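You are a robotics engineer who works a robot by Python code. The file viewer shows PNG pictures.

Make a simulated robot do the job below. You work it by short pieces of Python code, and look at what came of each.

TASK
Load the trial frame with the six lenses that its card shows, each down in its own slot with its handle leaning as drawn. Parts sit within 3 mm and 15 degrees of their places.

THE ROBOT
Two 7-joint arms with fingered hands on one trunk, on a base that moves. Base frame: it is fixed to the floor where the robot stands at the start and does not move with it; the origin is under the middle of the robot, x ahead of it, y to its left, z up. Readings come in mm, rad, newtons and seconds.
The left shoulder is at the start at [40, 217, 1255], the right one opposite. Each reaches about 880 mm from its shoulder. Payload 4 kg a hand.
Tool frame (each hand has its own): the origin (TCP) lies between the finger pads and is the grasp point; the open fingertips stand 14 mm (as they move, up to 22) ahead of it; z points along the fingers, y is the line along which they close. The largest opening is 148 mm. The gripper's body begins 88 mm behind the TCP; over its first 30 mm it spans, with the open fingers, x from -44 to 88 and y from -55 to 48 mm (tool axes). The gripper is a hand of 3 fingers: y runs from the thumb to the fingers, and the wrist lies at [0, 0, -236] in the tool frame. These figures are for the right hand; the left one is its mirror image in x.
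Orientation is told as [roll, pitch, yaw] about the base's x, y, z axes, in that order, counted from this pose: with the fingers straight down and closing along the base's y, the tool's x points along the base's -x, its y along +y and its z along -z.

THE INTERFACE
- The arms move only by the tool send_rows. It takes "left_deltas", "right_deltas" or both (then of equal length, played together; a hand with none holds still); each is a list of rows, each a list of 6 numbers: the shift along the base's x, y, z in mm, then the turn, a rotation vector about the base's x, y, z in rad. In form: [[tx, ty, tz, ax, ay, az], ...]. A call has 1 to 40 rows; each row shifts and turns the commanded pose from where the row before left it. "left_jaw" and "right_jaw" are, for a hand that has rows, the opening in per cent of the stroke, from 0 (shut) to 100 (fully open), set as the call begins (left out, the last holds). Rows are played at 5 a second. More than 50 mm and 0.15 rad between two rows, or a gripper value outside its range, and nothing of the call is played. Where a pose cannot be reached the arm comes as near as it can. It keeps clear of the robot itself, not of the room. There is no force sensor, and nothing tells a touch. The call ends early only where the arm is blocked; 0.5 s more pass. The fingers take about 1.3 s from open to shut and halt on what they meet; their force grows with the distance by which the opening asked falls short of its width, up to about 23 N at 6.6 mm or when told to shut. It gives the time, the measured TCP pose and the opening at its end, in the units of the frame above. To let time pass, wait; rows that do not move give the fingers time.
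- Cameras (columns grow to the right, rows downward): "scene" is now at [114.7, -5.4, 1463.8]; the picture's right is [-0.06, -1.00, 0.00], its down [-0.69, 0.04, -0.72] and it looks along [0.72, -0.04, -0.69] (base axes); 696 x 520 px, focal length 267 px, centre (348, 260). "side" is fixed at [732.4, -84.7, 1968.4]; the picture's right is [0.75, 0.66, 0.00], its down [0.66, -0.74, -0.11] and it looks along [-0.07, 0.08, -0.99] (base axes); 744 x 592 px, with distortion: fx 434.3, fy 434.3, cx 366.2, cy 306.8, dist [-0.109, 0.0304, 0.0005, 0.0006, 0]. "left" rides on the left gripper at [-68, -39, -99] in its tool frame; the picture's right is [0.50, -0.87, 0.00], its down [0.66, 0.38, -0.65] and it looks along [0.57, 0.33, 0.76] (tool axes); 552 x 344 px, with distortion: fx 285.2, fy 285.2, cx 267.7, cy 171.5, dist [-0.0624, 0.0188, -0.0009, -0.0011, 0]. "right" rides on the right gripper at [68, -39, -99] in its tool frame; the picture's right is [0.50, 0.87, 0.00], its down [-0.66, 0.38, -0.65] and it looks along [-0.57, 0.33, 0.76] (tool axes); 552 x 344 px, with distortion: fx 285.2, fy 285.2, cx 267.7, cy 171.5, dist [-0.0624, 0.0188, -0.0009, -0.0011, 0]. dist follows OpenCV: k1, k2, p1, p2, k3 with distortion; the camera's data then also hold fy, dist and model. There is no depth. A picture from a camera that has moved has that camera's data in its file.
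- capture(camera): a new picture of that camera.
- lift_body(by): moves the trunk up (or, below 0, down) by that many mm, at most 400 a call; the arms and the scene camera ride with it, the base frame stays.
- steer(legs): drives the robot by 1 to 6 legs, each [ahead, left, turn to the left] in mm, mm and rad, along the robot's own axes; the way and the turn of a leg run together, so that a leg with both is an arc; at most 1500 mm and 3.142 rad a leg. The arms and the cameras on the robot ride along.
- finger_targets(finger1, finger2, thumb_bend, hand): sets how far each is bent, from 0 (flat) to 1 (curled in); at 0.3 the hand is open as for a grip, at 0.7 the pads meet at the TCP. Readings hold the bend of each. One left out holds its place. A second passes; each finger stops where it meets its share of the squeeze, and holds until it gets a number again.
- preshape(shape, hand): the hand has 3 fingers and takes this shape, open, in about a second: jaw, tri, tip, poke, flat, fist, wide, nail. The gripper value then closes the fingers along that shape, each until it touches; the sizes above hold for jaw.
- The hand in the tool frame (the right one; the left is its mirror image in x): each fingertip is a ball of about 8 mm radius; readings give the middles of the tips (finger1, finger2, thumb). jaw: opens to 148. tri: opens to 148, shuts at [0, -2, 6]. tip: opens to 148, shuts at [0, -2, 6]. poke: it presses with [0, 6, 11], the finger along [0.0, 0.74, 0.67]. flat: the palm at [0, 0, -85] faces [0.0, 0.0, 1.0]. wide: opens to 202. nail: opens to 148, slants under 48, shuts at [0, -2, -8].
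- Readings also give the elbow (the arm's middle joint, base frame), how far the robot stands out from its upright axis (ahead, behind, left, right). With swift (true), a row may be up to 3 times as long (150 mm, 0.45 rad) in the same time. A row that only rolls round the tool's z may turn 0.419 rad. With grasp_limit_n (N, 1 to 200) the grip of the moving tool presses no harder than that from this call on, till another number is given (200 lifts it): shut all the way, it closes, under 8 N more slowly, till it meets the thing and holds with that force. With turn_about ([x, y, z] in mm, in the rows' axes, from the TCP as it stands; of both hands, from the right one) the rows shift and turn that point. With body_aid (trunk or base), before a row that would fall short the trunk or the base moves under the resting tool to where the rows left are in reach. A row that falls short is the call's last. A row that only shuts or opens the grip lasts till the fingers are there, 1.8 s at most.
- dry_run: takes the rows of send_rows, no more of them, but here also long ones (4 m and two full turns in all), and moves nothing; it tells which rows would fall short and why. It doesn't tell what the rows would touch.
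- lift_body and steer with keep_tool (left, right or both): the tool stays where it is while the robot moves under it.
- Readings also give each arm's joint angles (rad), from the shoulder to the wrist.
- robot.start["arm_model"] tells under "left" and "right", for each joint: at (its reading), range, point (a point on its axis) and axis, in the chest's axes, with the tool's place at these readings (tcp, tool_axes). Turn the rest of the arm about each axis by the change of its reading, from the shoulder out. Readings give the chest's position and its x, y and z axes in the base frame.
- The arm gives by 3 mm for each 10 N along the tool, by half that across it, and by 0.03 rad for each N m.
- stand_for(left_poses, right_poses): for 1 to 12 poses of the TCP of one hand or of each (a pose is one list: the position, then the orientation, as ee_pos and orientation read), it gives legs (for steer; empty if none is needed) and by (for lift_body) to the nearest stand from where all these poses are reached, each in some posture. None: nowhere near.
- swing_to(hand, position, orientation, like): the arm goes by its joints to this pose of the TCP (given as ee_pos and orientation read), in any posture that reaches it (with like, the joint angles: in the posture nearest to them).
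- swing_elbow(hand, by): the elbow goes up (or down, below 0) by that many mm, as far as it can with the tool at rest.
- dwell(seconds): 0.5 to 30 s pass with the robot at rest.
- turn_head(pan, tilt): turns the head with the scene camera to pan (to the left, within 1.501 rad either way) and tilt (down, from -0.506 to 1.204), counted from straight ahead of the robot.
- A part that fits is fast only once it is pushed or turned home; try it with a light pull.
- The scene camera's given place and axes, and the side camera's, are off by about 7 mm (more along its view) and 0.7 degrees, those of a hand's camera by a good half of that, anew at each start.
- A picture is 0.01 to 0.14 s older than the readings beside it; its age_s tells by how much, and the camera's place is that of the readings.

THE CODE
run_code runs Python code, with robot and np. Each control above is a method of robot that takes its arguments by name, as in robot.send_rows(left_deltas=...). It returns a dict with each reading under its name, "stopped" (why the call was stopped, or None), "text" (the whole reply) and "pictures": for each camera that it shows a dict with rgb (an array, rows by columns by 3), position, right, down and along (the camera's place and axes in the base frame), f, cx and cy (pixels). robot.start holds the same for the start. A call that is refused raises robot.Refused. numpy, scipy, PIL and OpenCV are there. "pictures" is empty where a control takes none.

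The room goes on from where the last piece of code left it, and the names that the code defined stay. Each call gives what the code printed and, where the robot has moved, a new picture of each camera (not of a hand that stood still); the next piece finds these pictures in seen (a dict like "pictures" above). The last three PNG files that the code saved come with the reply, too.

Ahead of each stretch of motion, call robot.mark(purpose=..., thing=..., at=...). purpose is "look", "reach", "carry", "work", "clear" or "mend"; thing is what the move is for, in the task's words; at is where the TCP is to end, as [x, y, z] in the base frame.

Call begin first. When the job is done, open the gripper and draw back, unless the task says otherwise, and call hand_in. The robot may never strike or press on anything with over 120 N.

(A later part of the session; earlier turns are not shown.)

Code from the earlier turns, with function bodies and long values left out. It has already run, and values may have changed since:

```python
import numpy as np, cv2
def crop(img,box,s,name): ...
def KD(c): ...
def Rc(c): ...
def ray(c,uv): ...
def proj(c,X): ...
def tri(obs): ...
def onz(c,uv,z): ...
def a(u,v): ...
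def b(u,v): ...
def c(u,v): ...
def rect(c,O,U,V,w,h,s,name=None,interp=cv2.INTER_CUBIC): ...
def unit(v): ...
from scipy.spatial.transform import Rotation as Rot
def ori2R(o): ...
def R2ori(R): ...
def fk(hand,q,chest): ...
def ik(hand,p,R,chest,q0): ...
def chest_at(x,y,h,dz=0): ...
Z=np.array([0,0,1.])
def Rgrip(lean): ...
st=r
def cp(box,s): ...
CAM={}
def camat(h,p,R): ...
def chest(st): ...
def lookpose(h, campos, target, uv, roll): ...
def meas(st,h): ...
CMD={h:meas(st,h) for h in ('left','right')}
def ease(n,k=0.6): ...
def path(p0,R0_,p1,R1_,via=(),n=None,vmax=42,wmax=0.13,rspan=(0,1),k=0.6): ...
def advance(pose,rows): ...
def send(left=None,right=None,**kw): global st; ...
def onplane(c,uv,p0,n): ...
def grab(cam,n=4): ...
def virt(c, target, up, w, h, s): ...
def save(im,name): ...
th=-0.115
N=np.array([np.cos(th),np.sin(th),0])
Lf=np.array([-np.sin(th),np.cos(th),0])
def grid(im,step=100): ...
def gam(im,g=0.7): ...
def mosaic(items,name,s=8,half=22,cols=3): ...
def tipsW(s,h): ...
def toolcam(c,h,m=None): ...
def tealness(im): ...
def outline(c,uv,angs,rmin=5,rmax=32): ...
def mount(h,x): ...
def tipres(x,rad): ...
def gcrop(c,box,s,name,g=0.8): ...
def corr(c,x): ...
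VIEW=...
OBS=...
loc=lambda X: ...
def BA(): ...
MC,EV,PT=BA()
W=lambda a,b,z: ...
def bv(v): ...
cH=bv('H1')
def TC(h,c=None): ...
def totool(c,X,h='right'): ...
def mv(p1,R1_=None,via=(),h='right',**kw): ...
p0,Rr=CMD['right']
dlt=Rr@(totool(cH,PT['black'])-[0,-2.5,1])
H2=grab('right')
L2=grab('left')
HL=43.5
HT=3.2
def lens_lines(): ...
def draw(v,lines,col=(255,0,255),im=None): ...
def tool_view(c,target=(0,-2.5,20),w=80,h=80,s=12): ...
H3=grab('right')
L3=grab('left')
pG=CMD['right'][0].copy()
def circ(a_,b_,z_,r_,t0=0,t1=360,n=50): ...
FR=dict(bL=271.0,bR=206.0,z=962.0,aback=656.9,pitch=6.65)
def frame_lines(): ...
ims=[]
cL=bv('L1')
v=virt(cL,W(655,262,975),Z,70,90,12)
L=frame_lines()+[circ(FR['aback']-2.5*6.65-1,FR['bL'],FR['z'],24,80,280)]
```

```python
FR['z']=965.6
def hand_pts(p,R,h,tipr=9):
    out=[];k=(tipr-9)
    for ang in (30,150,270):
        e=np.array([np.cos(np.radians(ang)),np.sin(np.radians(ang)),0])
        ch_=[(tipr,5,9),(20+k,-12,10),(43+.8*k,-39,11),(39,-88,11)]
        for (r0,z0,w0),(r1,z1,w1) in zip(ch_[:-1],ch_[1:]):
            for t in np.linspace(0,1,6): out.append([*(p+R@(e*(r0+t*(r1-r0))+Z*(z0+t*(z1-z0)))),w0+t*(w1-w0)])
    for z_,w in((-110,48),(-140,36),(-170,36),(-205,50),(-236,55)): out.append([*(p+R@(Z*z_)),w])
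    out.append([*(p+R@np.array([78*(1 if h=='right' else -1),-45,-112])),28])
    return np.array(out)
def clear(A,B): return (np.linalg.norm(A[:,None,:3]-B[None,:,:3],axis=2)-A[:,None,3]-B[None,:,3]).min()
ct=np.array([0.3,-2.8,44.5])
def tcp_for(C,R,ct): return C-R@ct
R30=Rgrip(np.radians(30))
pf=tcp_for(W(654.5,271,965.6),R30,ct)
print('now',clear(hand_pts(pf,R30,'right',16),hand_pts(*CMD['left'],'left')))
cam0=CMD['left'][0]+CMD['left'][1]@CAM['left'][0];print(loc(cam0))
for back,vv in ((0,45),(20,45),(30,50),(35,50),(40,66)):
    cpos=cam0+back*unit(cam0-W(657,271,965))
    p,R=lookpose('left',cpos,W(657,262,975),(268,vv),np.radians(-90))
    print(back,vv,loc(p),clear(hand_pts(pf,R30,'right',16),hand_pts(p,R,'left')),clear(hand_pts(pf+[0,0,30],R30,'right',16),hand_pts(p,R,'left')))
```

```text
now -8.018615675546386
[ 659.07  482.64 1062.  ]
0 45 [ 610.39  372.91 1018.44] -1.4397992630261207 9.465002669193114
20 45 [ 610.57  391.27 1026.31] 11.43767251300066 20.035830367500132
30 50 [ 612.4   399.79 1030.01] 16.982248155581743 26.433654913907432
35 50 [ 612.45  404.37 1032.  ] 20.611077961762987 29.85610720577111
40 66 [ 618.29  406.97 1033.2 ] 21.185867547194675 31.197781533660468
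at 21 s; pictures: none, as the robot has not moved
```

```python
def poses(pose,rows):
    out=[];
    for w in rows: pose=advance(pose,[w]);out.append(pose)
    return out
def carry_rows(pT,RT,lift=26,top=1085):
    p0,R0_=CMD['right']
    up=np.zeros((3,6));up[:,2]=np.array([5,9,12])*lift/26
    p1=p0+[0,0,lift]
    rest=path(p1,R0_,pT,RT,via=[[p1[0],p1[1],top-15],[p1[0],p1[1]+30,top],[pT[0]-8,pT[1]-90,top]],rspan=(0.2,0.95),vmax=44,k=0.55)
    return np.vstack([up,rest])
pT=tcp_for(W(653,271,1020),R30,ct)
rr=carry_rows(pT,R30)
for p,R in poses(CMD['right'],rr): print(loc(p+R@ct).round(),end=' ')
cpos=cam0+35*unit(cam0-W(657,271,965))-2*N
pB2,RB2=lookpose('left',cpos,W(657,262,975),(268,56),np.radians(-90))
rl=path(*CMD['left'],pB2,RB2,n=8);rl=np.vstack([rl,np.zeros((len(rr)-len(rl),6))])
d=robot.dry_run(left_deltas=rl.tolist(),right_deltas=rr.tolist())['text'];print(len(rr),d)
if 'every row is in reach' in d:
    robot.mark(purpose="carry",thing="the black +2.00 lens to the left ring's back slot",at=pT.round().tolist())
    send(left=rl,right=rr)
    H4=grab('right');L4=grab('left');sH4=st
    v=tool_view(H4,target=(0,-2.5,50),w=100,h=80,s=10);save(grid(gam(draw(v,[L+ct for L in lens_lines()]))),'a.png')
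    v=virt(corr(L4,MC['left']+EV['L1']),W(655,271,1005),Z,70,130,9);save(grid(gam(draw(v,frame_lines()))),'b.png')
```

```text
[637. -77. 891.] [637. -77. 900.] [637. -77. 912.] [637. -77. 930.] [637. -75. 953.] [637. -66. 980.] [ 638.  -44. 1005.] [ 640.  -13. 1020.] [ 642.   24. 1028.] [ 644.   63. 1032.] [ 646.  101. 1034.] [ 649.  139. 1034.] [ 650.  174. 1033.] [ 652.  205. 1031.] [ 653.  232. 1028.] [ 653.  254. 1024.] [ 653.  271. 1020.] 17 every row is in reach
left fingertips at the last pose, as now bent (base frame): [[662.0, 330.0, 1022.0], [647.0, 324.0, 1029.0], [661.0, 323.0, 1038.0]]
right fingertips at the last pose, as now bent (base frame): [[675.0, 210.0, 1059.0], [676.0, 220.0, 1053.0], [689.0, 213.0, 1056.0]]
left t 26.0 pos [ 655.6  332.3 1031.7] err [-0.08  2.1   0.01] rot err deg [-0.23 -0.01 -0.07] gap 4.9 tips [[-8.8, 5.4, 5.8], [8.9, 5.3, 6.0], [0.4, -10.6, 6.3]] q [0.496, 1.1, -0.74, 2.229, -1.485, 0.716, -0.562]
right t 26.0 pos [ 680.9  216.3 1058.8] err [ 1.32 -0.66  0.41] rot err deg [-0.06  0.21 -0.05] gap 0.0 tips [[6.1, 2.7, 6.6], [-5.3, 2.6, 7.1], [0.0, -6.9, 6.0]] q [1.803, -0.096, -1.824, 1.508, -2.135, 2.328, 0.789]
at 26 s; pictures: scene, right, left, side, a.png, b.png
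```

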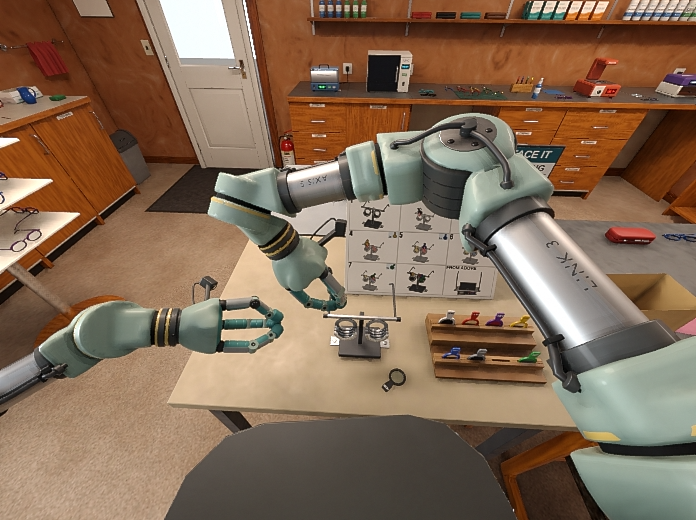

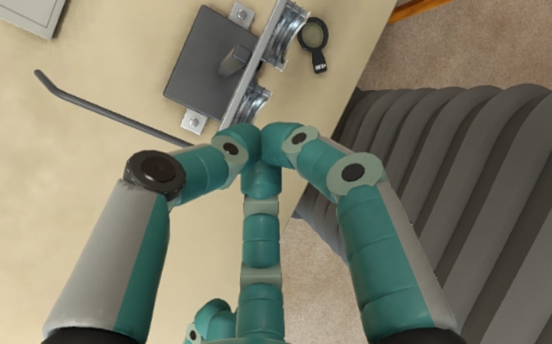

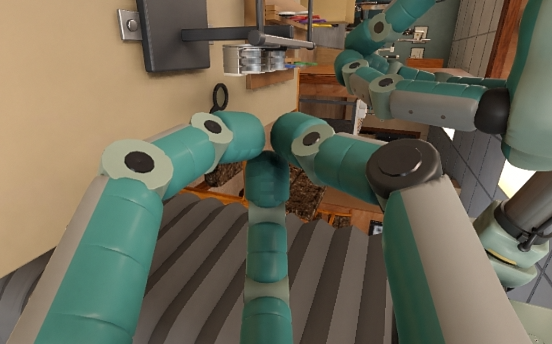

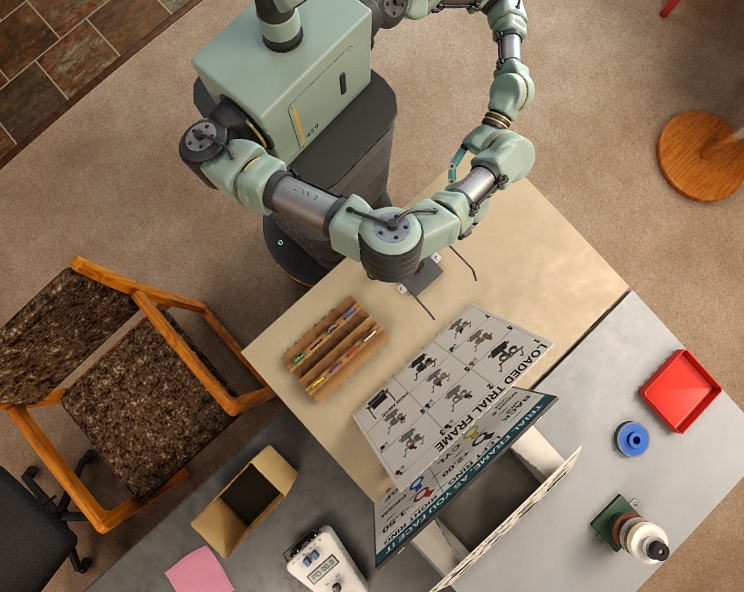

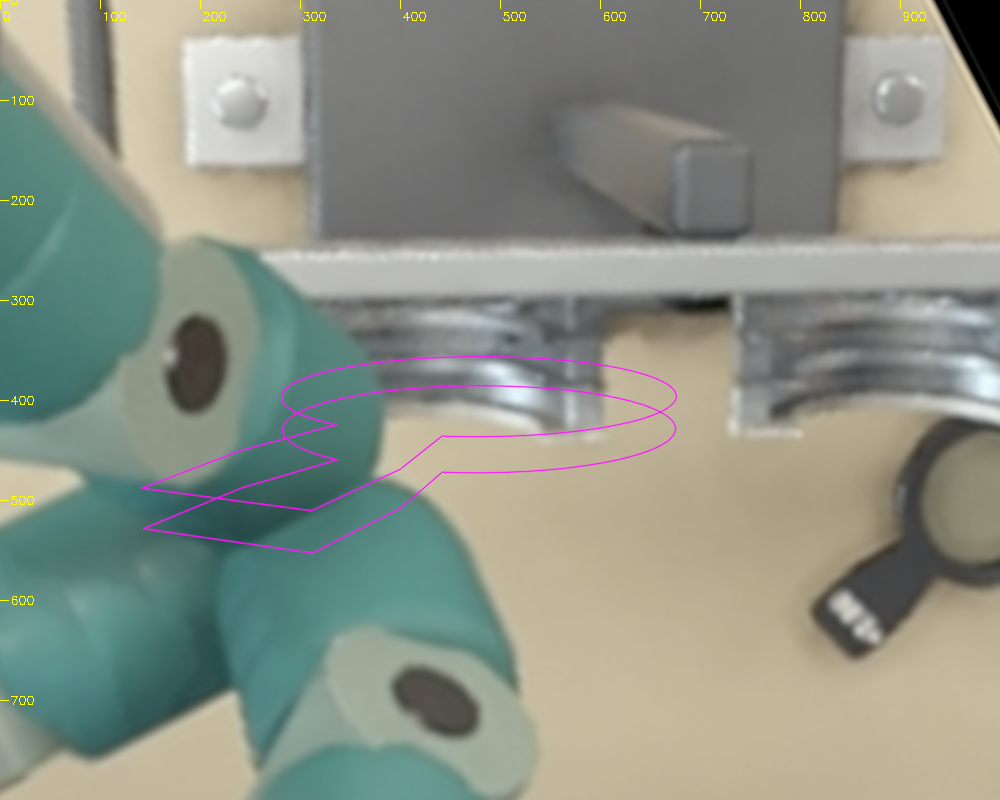

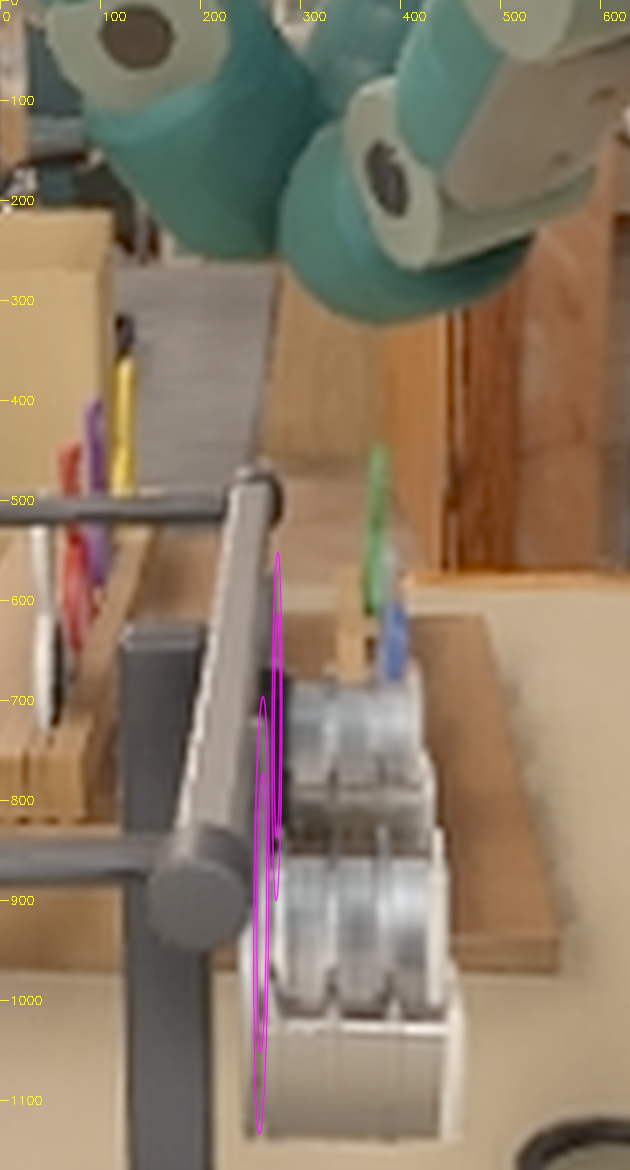

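```python
S4=grab('scene')
gcrop(H4,(170,0,350,140),6,'a.png')
gcrop(L4,(110,0,330,120),5,'b.png')
gcrop(S4,(320,300,440,400),9,'c.png')
print(st['text'])
```

```text
t: 26.0
left_ee_pos: [655.6, 332.3, 1031.7]
left_orientation: [-1.185, 0.368, 0.379]
left_finger_gap: 4.9
left_shape: jaw
left_bend: [0.69, 0.69, 0.69]
left_fingertips: [[-8.8, 5.4, 5.8], [8.9, 5.3, 6.0], [0.4, -10.6, 6.3]]
left_joint angles: [0.496, 1.1, -0.74, 2.229, -1.485, 0.716, -0.562]
left_elbow: [408.7, 750.9, 1100.5]
right_ee_pos: [680.9, 216.3, 1058.8]
right_orientation: [0.004, 0.525, 1.457]
right_finger_gap: 0.0
right_shape: jaw
right_bend: [0.7, 0.7, 0.7]
right_fingertips: [[6.1, 2.7, 6.6], [-5.3, 2.6, 7.1], [0.0, -6.9, 6.0]]
right_joint angles: [1.803, -0.096, -1.824, 1.508, -2.135, 2.328, 0.789]
right_elbow: [648.5, 61.7, 1329.6]
left joints allow a turn about the tool's z of: [2.443, -5.585]
right joints allow a turn about the tool's z of: [2.618, -3.84]
trunk travel left (down, up): [-425.0, 81.0]
robot x, y, heading: [258.6, 215.2, -0.008]
stands out: [494.0, 276.0, 613.0, 276.0]
chest position: [264.7, 219.2, 1251.5]
chest axes: [[1.0, -0.0075, -0.004], [0.0075, 1.0, -0.002], [0.004, 0.0019, 1.0]]
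head pan, tilt: [-0.061, 0.763]
at 26 s; pictures: a.png, b.png, c.png
```

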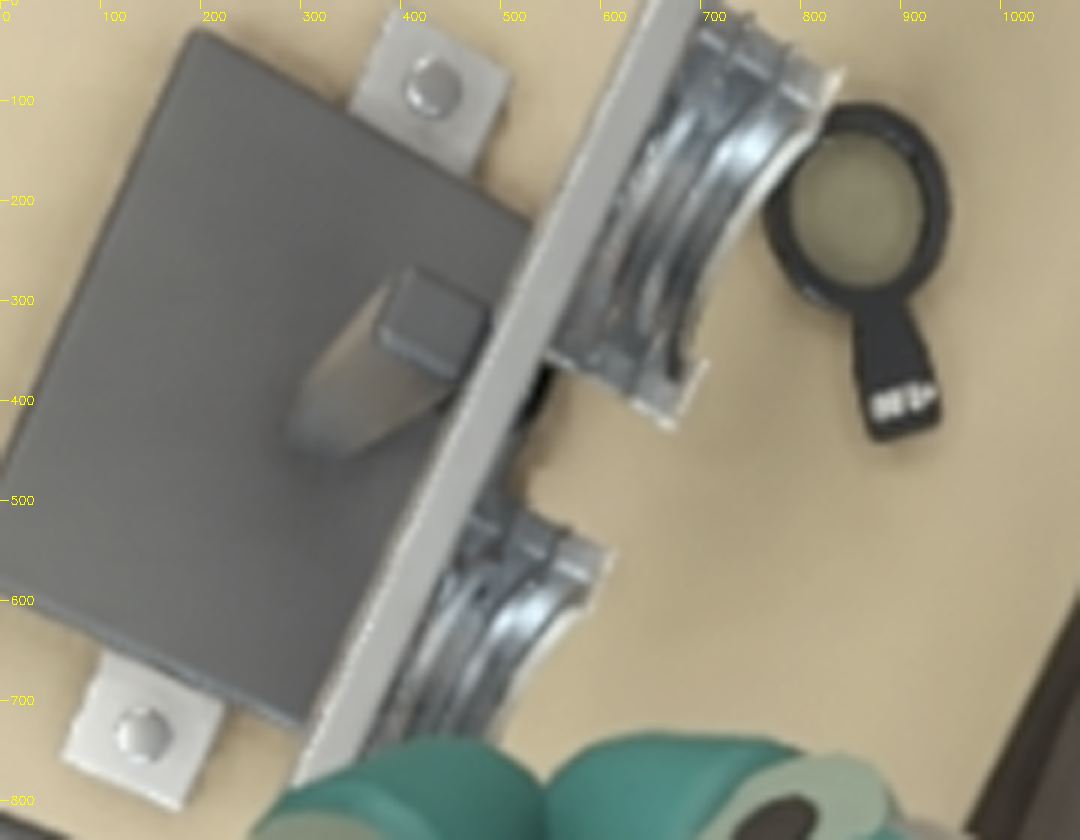

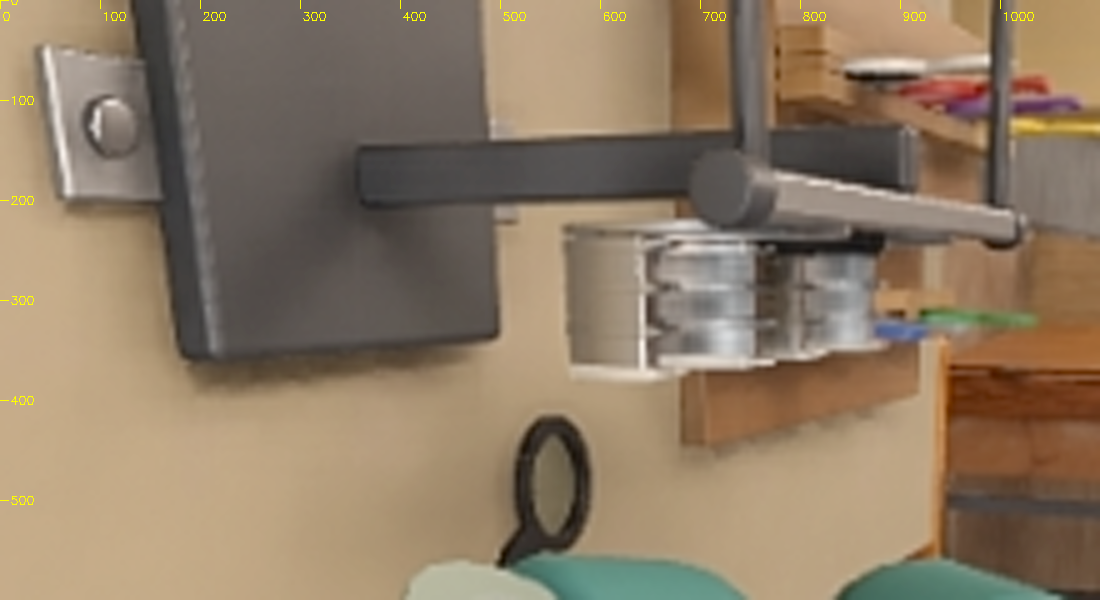

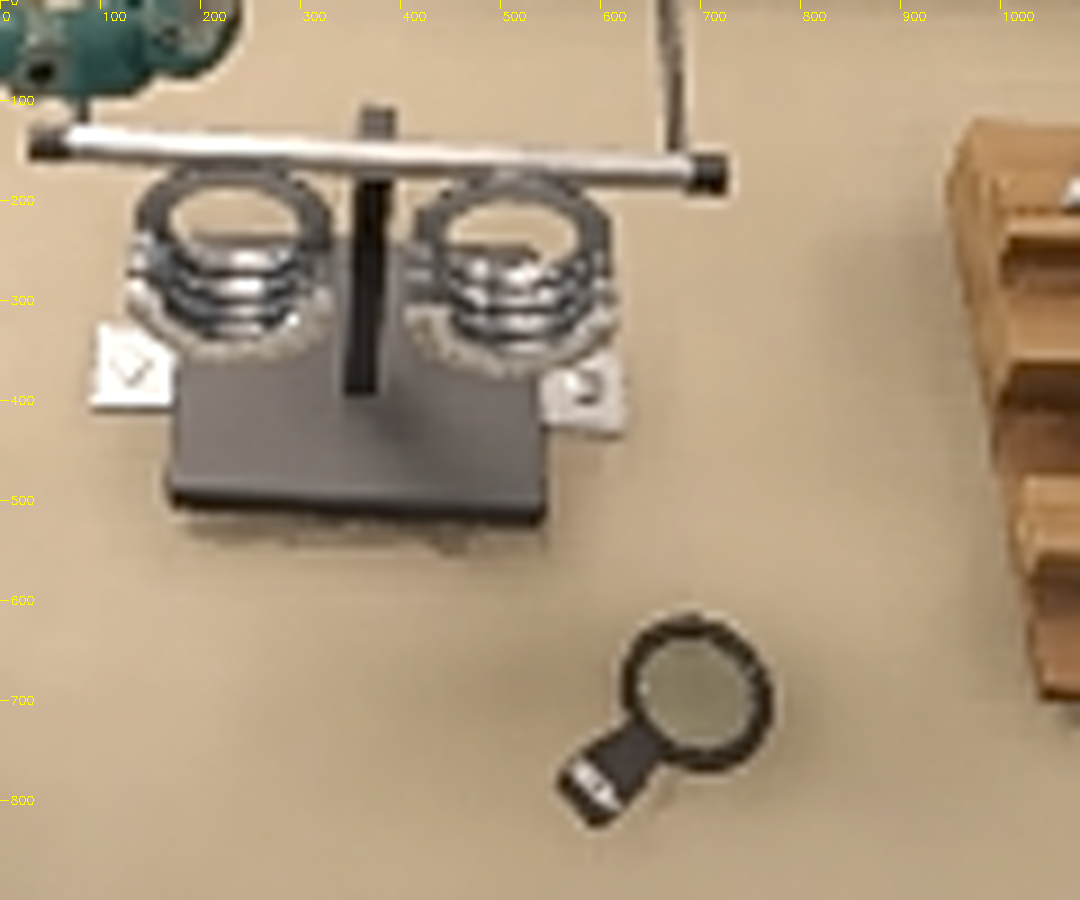

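```python
h4=cp((170,0),6);l4=cp((110,0),5);s4=cp((320,300),9)
VIEW.update({'H4':('right',H4),'L4':('left',L4),'S4':('scene',S4)})
def addobs(v,f,d):
    for k,uv in d.items(): OBS.setdefault(k,{})[v]=f(*uv)
addobs('H4',h4,dict(screwR=(435,88),screwL=(143,732),post=(432,322),ring=(857,208),hend=(908,434),Rmid_r=(760,58),Rmid_l=(612,378),Lmid_r=(538,548)))
addobs('L4',l4,dict(screwL=(111,127),baseFR=(499,336),baseFL=(218,357),barL=(735,188),barR=(1005,227),Lmid_l=(648,308),Lmid_r=(760,303),Rmid_r=(872,302),ring=(553,483),rackFL=(700,448),green=(1025,320),post=(908,158)))
addobs('S4',s4,dict(ring=(698,694),hend=(577,805),screwL=(130,366),screwR=(587,388),barL=(48,142),barR=(707,175),post=(378,118)))
MC,EV,PT=BA()
for k,X in PT.items(): print(k,X,loc(X))
zl=PT['ring'][2]
im=rect(bv('H4'),W(loc(PT['ring'])[0]+30,loc(PT['ring'])[1]+50,zl),-Lf,-N,80,80,11);save(grid(gam(im)),'a.png')
```

```text
S [-0.34  0.02  0.12] [-0.05  0.09 -0.01] {}
S1 [-0.01 -0.06 -0.04] [ 0.01 -0.02  0.01] {'baseFL': (0.1, 1.1)}
S3 [ 0.06  0.   -0.06] [ 0.01 -0.02  0.  ] {}
SD [ 0.02  0.03 -0.  ] [ 0.   -0.01 -0.02] {'sheetTL': (0.8, 0.1)}
RH [ 0.18 -0.52 -0.47] [-0.02 -0.09 -0.08] {'green': (0.1, -1.0), 'rackFL': (0.4, 1.3), 'baseFL': (1.2, 0.1)}
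R1 [-0.28 -0.25 -0.63] [-0.03  0.08  0.01] {'Lmid_r': (0.8, 0.1), 'sheetBL': (-0.5, 2.1)}
H1 [-2.04  0.58  0.19] [0.05 0.   0.03] {'screwR': (0.8, 0.1)}
L1 [-0.66 -0.18 -1.01] [-0.06 -0.06 -0.02] {'Rmid_r': (0.3, -0.8)}
cA [-0.58  0.02 -0.58] [-0.01  0.05 -0.02] {}
cA2 [-0.65  0.84  0.6 ] [0.07 0.1  0.11] {}
H4 [-0.18 -2.1  -0.89] [-0.07  0.03  0.03] {}
L4 [ 0.55 -0.5  -0.01] [-0.04 -0.06 -0.05] {'Lmid_l': (0.1, -0.8)}
S4 [0.23 0.15 0.02] [ 0.01 -0.04  0.02] {}
scene [-1.    4.13  3.11] [-0.28 -0.18  0.45]
side [ 0.59  0.89 -0.34] [ 0.05 -0.09 -0.58]
right [ 2.73  0.26 -2.78] [-0.05 -0.21 -0.06]
left [-0.32  1.01  9.64] [-0.19 -0.21 -0.12]
rad 8.672728314364203
green [ 620.02 -204.35  930.36] [ 639.37 -131.86  930.36]
black [ 626.42 -150.27  931.21] [639.53 -77.4  931.21]
grey [632.19 -94.17 931.11] [638.82 -21.01 931.11]
blue [638.69 -38.47 930.66] [638.88  35.07 930.66]
white [715.62 -48.27 957.05] [716.43  34.16 957.05]
red [ 710.23 -103.68  955.36] [717.43 -21.5  955.36]
purple [ 703.44 -158.44  955.77] [716.97 -76.68 955.77]
yellow [ 693.66 -213.48  956.1 ] [ 713.57 -132.47  956.1 ]
rackFL [607.62  -0.23 868.45] [603.63  69.49 868.45]
rackFR [ 579.11 -235.36  871.02] [ 602.29 -167.35  871.02]
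screwR [695.31  97.98 865.24] [679.47 177.12 865.24]
screwL [709.28 219.63 865.31] [679.39 299.56 865.31]
baseFR [658.92 115.32 871.21] [641.33 190.17 871.21]
baseFL [669.85 210.7  869.9 ] [641.24 286.18 869.9 ]
barL [696.31 237.29 989.03] [664.48 315.62 989.03]
barR [679.38  85.24 989.43] [665.11 162.64 989.43]
Lback_l [686.11 216.17 964.65] [656.77 293.47 964.65]
Lmid_l [679.13 217.1  964.39] [649.73 293.6  964.39]
Lfront_l [672.85 217.88 964.62] [643.4  293.65 964.62]
Lmid_r [673.53 174.69 965.68] [649.04 250.82 965.68]
Rmid_l [671.2  151.99 965.06] [649.33 228.   965.06]
Rmid_r [666.3  109.37 964.87] [649.35 185.1  964.87]
sheetTL [1004.8   172.59 1123.65] [ 978.36  286.75 1123.65]
sheetBL [857.3  189.1  862.61] [829.94 286.22 862.61]
cardTL [1035.95   74.35 1219.3 ] [1020.58  192.73 1219.3 ]
post [697.12 159.43 989.51] [674.22 238.37 989.51]
ring [614.63  83.42 861.7 ] [601.   153.39 861.7 ]
hend [589.5  117.5  861.77] [572.13 184.36 861.77]
at 26 s; pictures: a.png
```

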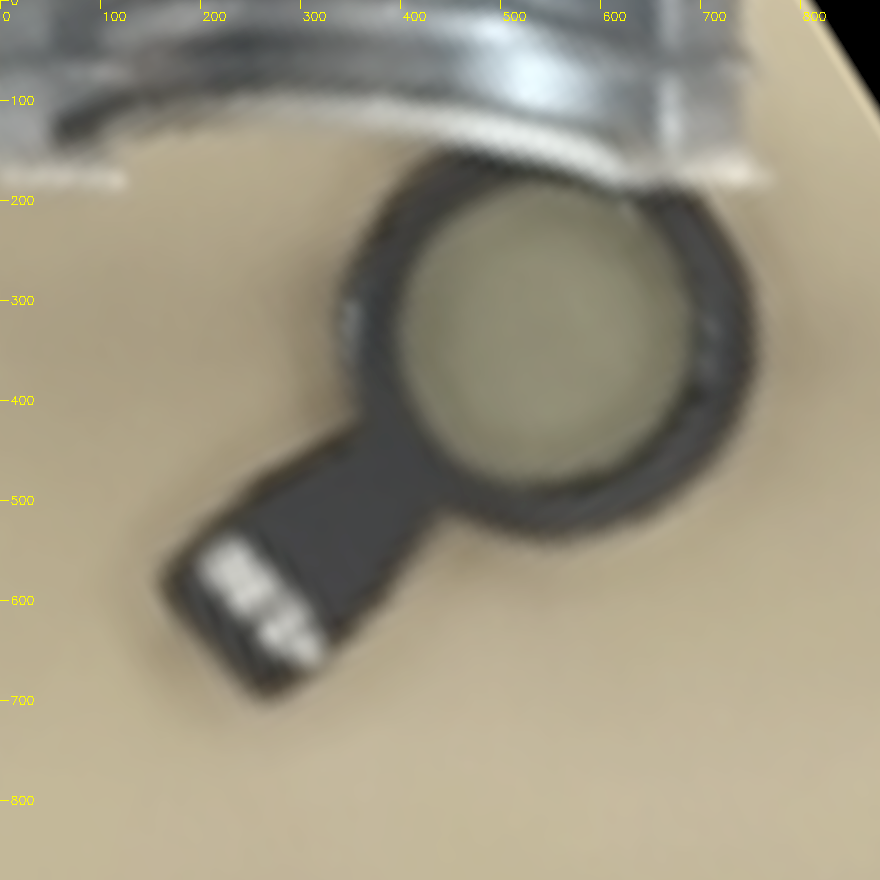

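```python
HL=42.0
def Rfrom(y,z):
    z=unit(z);y=unit(y-(y@z)*z);return np.c_[np.cross(y,z),y,z]
tl=np.radians(50)
nH=-np.sin(tl)*Lf-np.cos(tl)*Z;hH=-np.cos(tl)*Lf+np.sin(tl)*Z
RW=Rfrom(nH,-hH);pW=W(600,-15,1115)
rr=path(*CMD['right'],pW,RW,via=[W(630,150,1120)])
d=robot.dry_run(right_deltas=rr.tolist())['text'];print(len(rr),d)
if 'every row is in reach' in d:
    robot.mark(purpose="mend",thing="the fallen black lens: right hand waits to take it over",at=pW.round().tolist())
    send(right=rr,right_jaw=20)
    st=robot.preshape(shape='nail',hand='left');print(st['text'][:400])
```

```text
20 every row is in reach
right fingertips at the last pose, as now bent (base frame): [[601.0, -83.0, 1109.0], [589.0, -81.0, 1109.0], [595.0, -75.0, 1116.0]]
right t 31.2 pos [ 594.6  -84.6 1116.9] err [ 0.28 -0.85  1.9 ] rot err deg [ 0.04 -0.06 -0.09] gap 30.0 tips [[18.8, 11.2, 5.9], [-19.9, 12.0, 5.9], [0.2, -22.6, 5.8]] q [1.56, 1.559, -1.4, 2.159, -1.375, 1.48, -1.339]
t: 32.1
left_ee_pos: [655.9, 329.0, 1031.9]
left_orientation: [-1.185, 0.368, 0.379]
left_finger_gap: 139.6
left_shape: nail
left_bend: [0.31, 0.31, 0.32]
left_fingertips: [[-70.2, 40.2, 7.2], [69.6, 40.1, 6.9], [0.3, -80.9, 7.4]]
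left_joint angles: [0.49, 1.096, -0.742, 2.22, -1.478, 0.717, -0.576]
left_elbow: [410.8, 746.0, 1101.9]
right_ee_pos: [594.5, -84.5, 1116.8]
right_orientation: [-0.699,
at 32 s; pictures: scene, right, left, side
```

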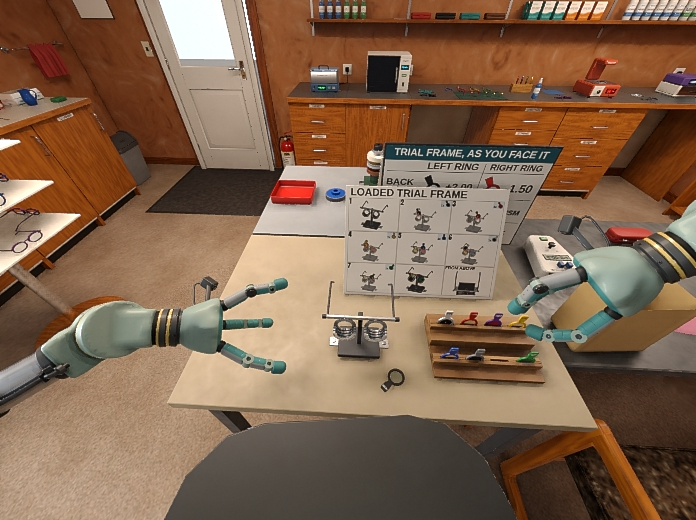

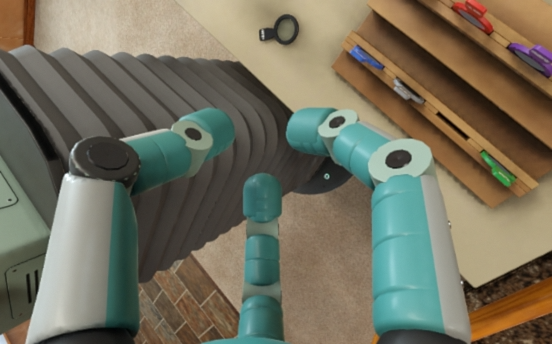

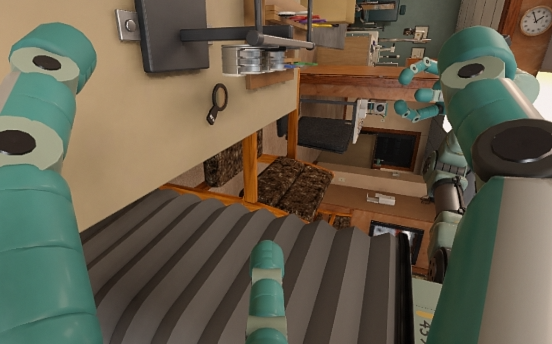

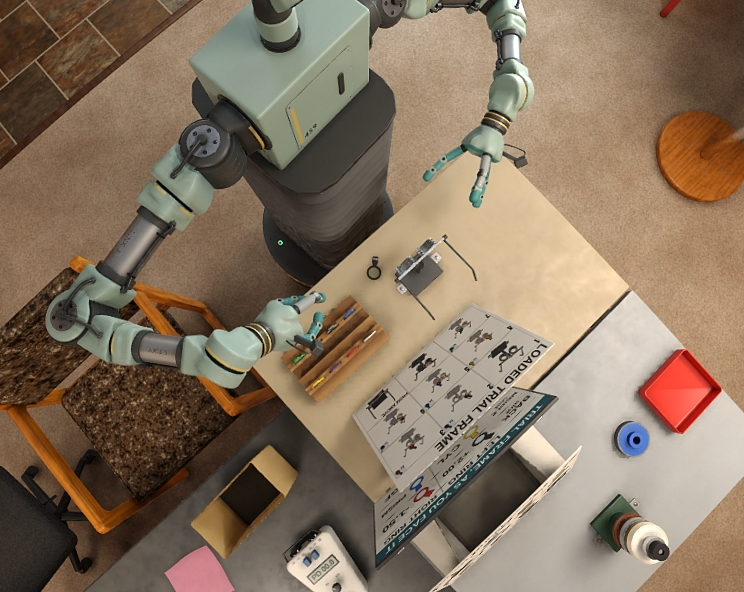

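```python
def boxpts(a0,a1,b0,b1,z0,z1,s=4):
    g=np.array(np.meshgrid(np.arange(a0,a1+.1,s),np.arange(b0,b1+.1,s),np.arange(z0,z1+.1,s))).reshape(3,-1).T
    return np.c_[g[:,:1]*N+g[:,1:2]*Lf+g[:,2:]*Z,np.zeros(len(g))]
OBST=np.vstack([boxpts(638,662,181,297,941,966),boxpts(660,669,157,321,984,994),boxpts(659,663,181,297,966,990),boxpts(670,679,234,243,870,991),boxpts(640,716,190,287,866,871,6),
 boxpts(669,800,166,171,986,992,5),boxpts(669,800,307,312,986,992,5),boxpts(602,750,-168,70,866,871,8),boxpts(630,648,-168,70,888,891,6),boxpts(637,641,-150,55,890,931,5),boxpts(714,718,-150,55,900,957,5)])
def pathclear(pose,rows,h,tipr): return [round(clear(hand_pts(p,R,h,tipr),OBST)) for p,R in poses(pose,rows)]
def Rdown(hdir_deg,az):  # hand down; world direction hdir (from N) lies at tool azimuth az
    psi=np.radians(hdir_deg+az-180)+th;return ori2R([0,0,psi])
RP=Rdown(133+7,330)
pP=PT['ring']*[1,1,0]+[0,0,915]
rl=path(*CMD['left'],pP,RP,via=[W(580,300,1080),W(585,150,1090),W(595,150,1020)],rspan=(0,0.75))
print(len(rl),pathclear(CMD['left'],rl,'left',32),clear(hand_pts(pP-[0,0,42],RP,'left',32),OBST))
print(min(clear(hand_pts(p,R,'left',32),hand_pts(*CMD['right'],'right',23)) for p,R in poses(CMD['left'],rl)))
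d=robot.dry_run(left_deltas=rl.tolist())['text'];print(d)
```

```text
31 [86, 82, 77, 71, 66, 60, 56, 53, 54, 56, 60, 63, 65, 66, 66, 65, 61, 56, 49, 42, 38, 35, 32, 27, 24, 22, 19, 18, 16, 16, 15] 1.548362516347666
31.21048289095974
every row is in reach
left fingertips at the last pose, as now bent (base frame): [[671.0, 25.0, 909.0], [638.0, 163.0, 909.0], [534.0, 65.0, 909.0]]
at 32 s; pictures: scene, side
```

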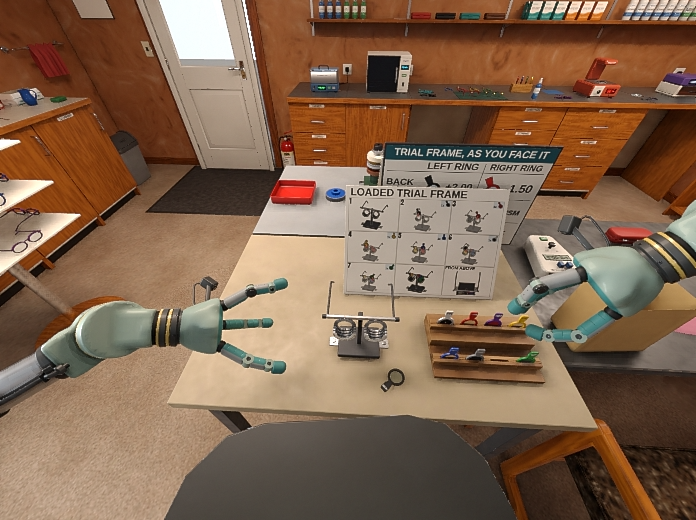

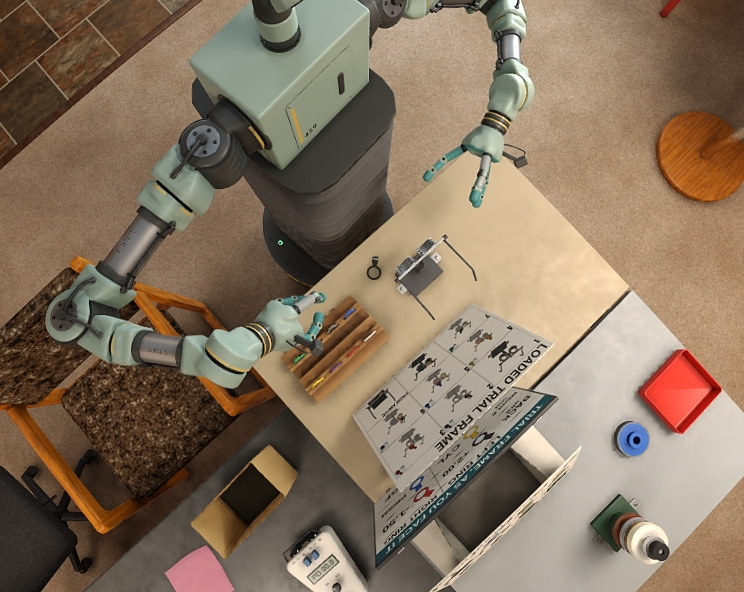

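```python
pP=PT['ring']*[1,1,0]+[0,0,905]+W(-4,-3,0)
rl=path(*CMD['left'],pP,RP,via=[W(580,300,1080),W(580,150,1090),W(590,148,1020)],rspan=(0,0.85),wmax=0.145)
print(len(rl),pathclear(CMD['left'],rl,'left',32))
robot.mark(purpose="mend",thing="the fallen black lens: lift it by its rim",at=pP.round().tolist())
send(left=rl,left_jaw=32)
L5=grab('left');H5=grab('right');sL5=st;print(st['left_bend'])
gcrop(L5,(130,20,410,260),4,'a.png')
gcrop(H5,(200,0,380,120),6,'b.png')
```

```text
24 [85, 78, 72, 64, 58, 54, 54, 58, 62, 65, 66, 65, 61, 53, 43, 34, 31, 32, 28, 25, 22, 20, 20, 19]
left t 38.4 pos [608.6  82.6 904.3] err [-1.71  1.7  -0.7 ] rot err deg [-0.04  0.4  -0.02] gap 47.9 tips [[-28.0, 15.8, -8.3], [28.3, 16.6, -8.7], [0.0, -32.0, -8.5]] q [1.491, -0.143, -1.857, 1.688, -2.142, 1.555, -1.496]
[0.61, 0.61, 0.49]
at 38 s; pictures: scene, left, side, a.png, b.png
```

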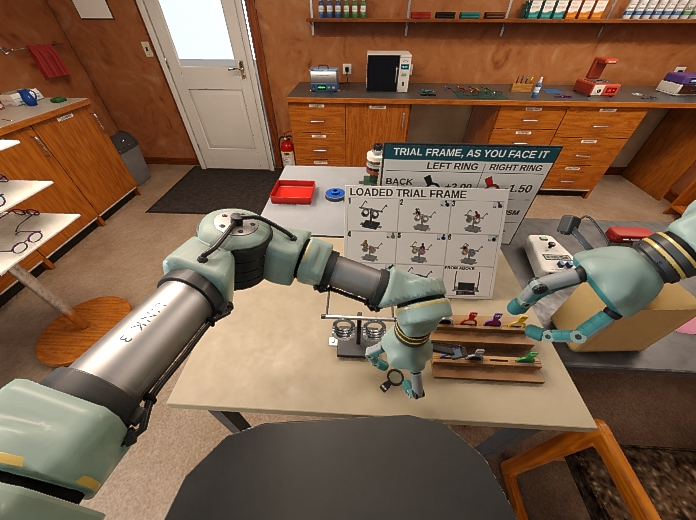

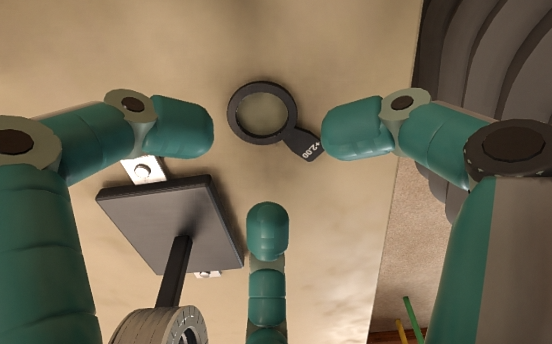

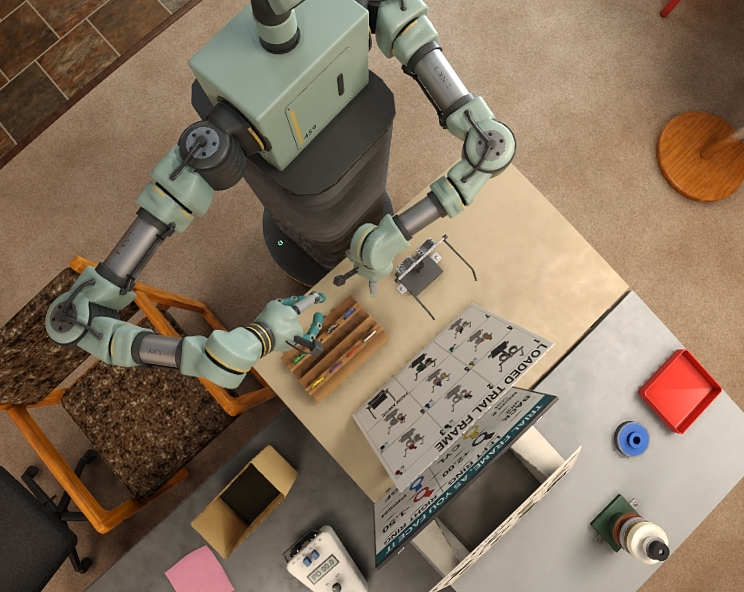

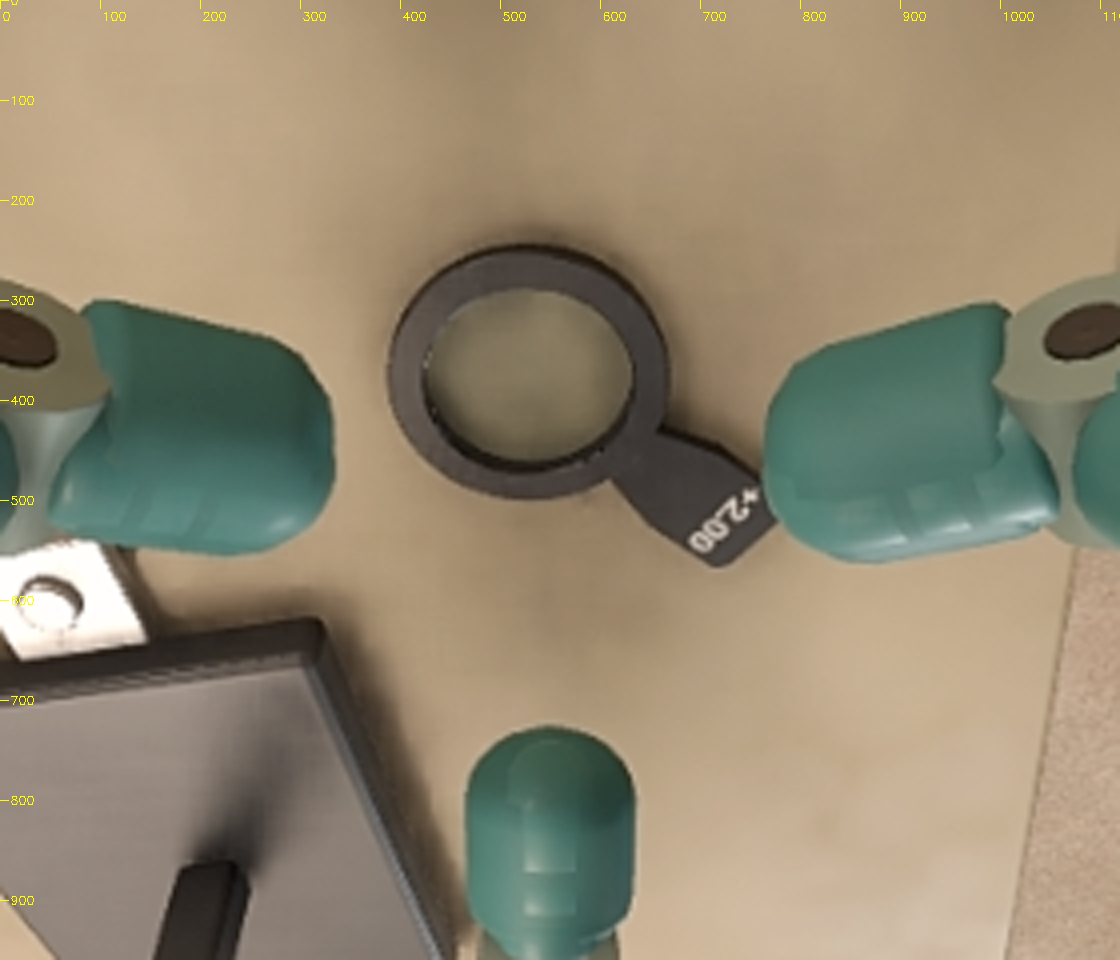

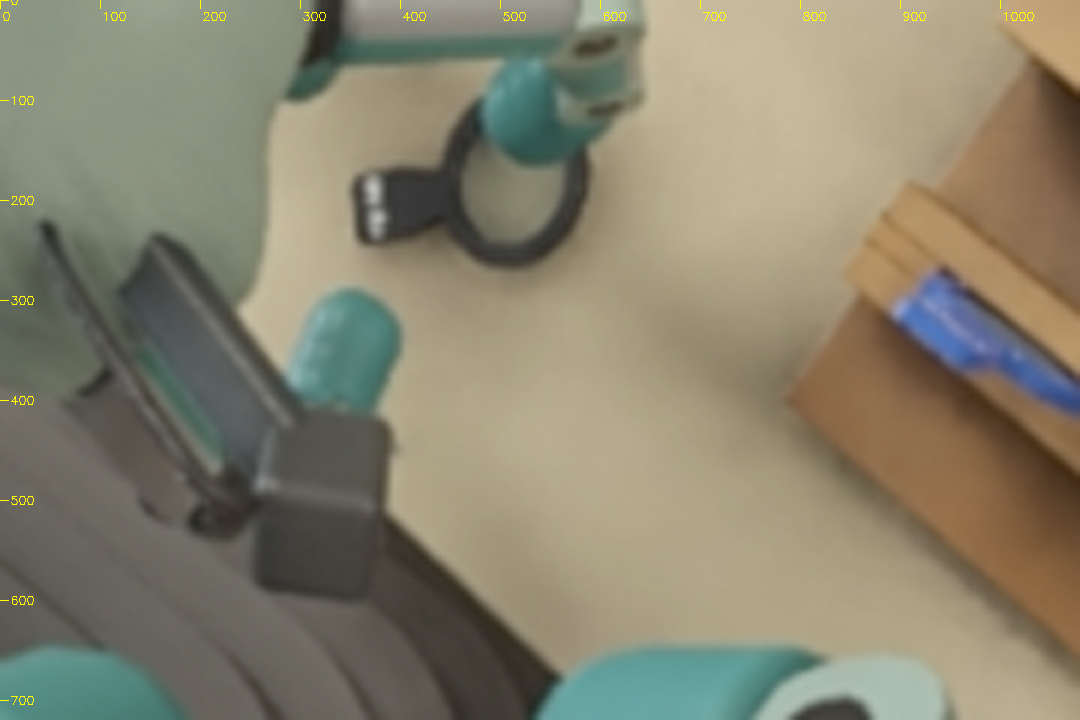

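```python
l5=cp((130,20),4)
tc=TC('left',L5)
d=ray(tc,l5(529,379));
for zt_ in (41,42,43,44,45):
    X=tc['position']+d*(zt_-tc['position'][2])/d[2]
    t=np.radians(np.arange(0,360,5));cc=proj(tc,X+19*np.c_[np.cos(t),np.sin(t),0*t])
    print(zt_,X,'width',np.ptp(cc[:,0])*4)
VIEW.update({'L5':('left',L5),'H5':('right',H5)})
addobs('L5',l5,dict(ring=(529,379),screwR=(52,604),baseFR=(306,660)))
addobs('L5',cp((0,0),1),dict(baseFL=(243,269)))
addobs('H5',cp((200,0),6),dict(hend=(355,209),rackFL=(788,398),blue=(920,295)))
OBS['ring']['H5']=cp((200,0),6)(516,175)
MC,EV,PT=BA()
c5=bv('L5')
for k in ('ring','hend','baseFR'): print(k,loc(PT[k]),totool(c5,PT[k],'left'))
print('ring corner',totool(c5,W(638.5,181.5,965),'left'))
```

```text
41 [ 1.81  4.05 41.  ] width 288.5023247305022
42 [ 2.29  4.35 42.  ] width 286.34921436171624
43 [ 2.77  4.64 43.  ] width 284.22797380668555
44 [ 3.24  4.94 44.  ] width 282.13790130576285
45 [ 3.72  5.23 45.  ] width 280.0783155344891
S [-0.37 -0.    0.13] [-0.06  0.1  -0.02] {}
S1 [ 0.04 -0.05 -0.07] [ 0.01 -0.03  0.01] {'baseFL': (-0.1, 1.0)}
S3 [-0.02 -0.   -0.05] [ 0.01 -0.01  0.  ] {'blue': (-0.9, 0.0), 'rackFL': (0.9, 0.0)}
SD [0.02 0.03 0.  ] [ 0.   -0.   -0.02] {'sheetTL': (0.8, 0.1)}
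RH [ 0.25 -0.55 -0.42] [-0.03 -0.09 -0.08] {'green': (-0.0, -1.1), 'rackFL': (0.2, 1.1), 'baseFL': (1.3, 0.3)}
R1 [-0.22 -0.35 -0.82] [-0.05  0.08  0.01] {'baseFL': (0.9, -0.1), 'Lmid_r': (0.9, 0.1), 'sheetBL': (-0.6, 2.1)}
H1 [-2.1   0.59  0.28] [ 0.07 -0.01  0.05] {'screwR': (1.2, -0.1)}
L1 [-0.57  0.   -1.04] [-0.04 -0.07 -0.02] {}
cA [-0.66  0.08 -0.68] [-0.01  0.05 -0.01] {}
cA2 [-0.75  0.9   0.52] [0.08 0.11 0.12] {}
H4 [-0.04 -1.7  -0.73] [-0.04  0.    0.02] {}
L4 [ 0.69 -0.36  0.  ] [-0.01 -0.07 -0.06] {'Lmid_l': (0.1, -0.8)}
S4 [0.27 0.17 0.03] [ 0.02 -0.06  0.02] {}
L5 [-1.39  0.21  0.19] [-0.02  0.05  0.04] {'baseFL': (-0.1, -0.7)}
H5 [ 0.22  0.29 -0.06] [-0.01  0.01 -0.01] {'blue': (0.9, 3.2)}
scene [-1.64  3.9   3.05] [-0.21 -0.21  0.45]
side [0.48 0.86 0.03] [ 0.03 -0.08 -0.55]
right [ 2.63  0.42 -2.85] [-0.08 -0.28 -0.08]
left [-0.25  1.5  10.2 ] [-0.26 -0.17 -0.02]
rad 8.605743739060811
ring [600.03 153.51 861.57] [ 2.85  4.88 42.66]
hend [571.42 184.78 862.52] [ 42.06 -11.22  41.73]
baseFR [640.86 189.92 870.9 ] [22.97 55.72 33.17]
ring corner [ 15.83  50.34 -60.91]
at 38 s; pictures: none, as the robot has not moved
```

```python
p0,Rl=CMD['left']
pD=p0+Rl@np.array([1.3,2.2,47.8])
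RD=Rl@Rot.from_rotvec([np.radians(-0.8),0,0]).as_matrix()
print((RD@[0,0,-100]-Rl@[0,0,-100])@Rl)
robot.mark(purpose="mend",thing="the fallen black lens: lift it by its rim",at=pD.round().tolist())
mv(pD,RD,h='left',vmax=10,k=0.9,rspan=(0,0.5))
L6=grab('left');H6=grab('right');print(st['left_bend'])
gcrop(L6,(130,40,410,280),4,'a.png')
gcrop(H6,(200,0,380,120),6,'b.png')
```

```text
[-0.   -1.4   0.01]
left t 40.4 pos [612.1  83.5 858.7] err [-0.05  0.83  1.5 ] rot err deg [-0.07  0.04 -0.02] gap 48.4 tips [[-26.6, 15.3, -7.0], [28.8, 15.9, -9.4], [0.0, -32.4, -9.0]] q [1.414, -0.157, -1.929, 1.63, -2.201, 1.491, -1.48]
[0.61, 0.61, 0.49]
at 40 s; pictures: scene, left, side, a.png, b.png
```

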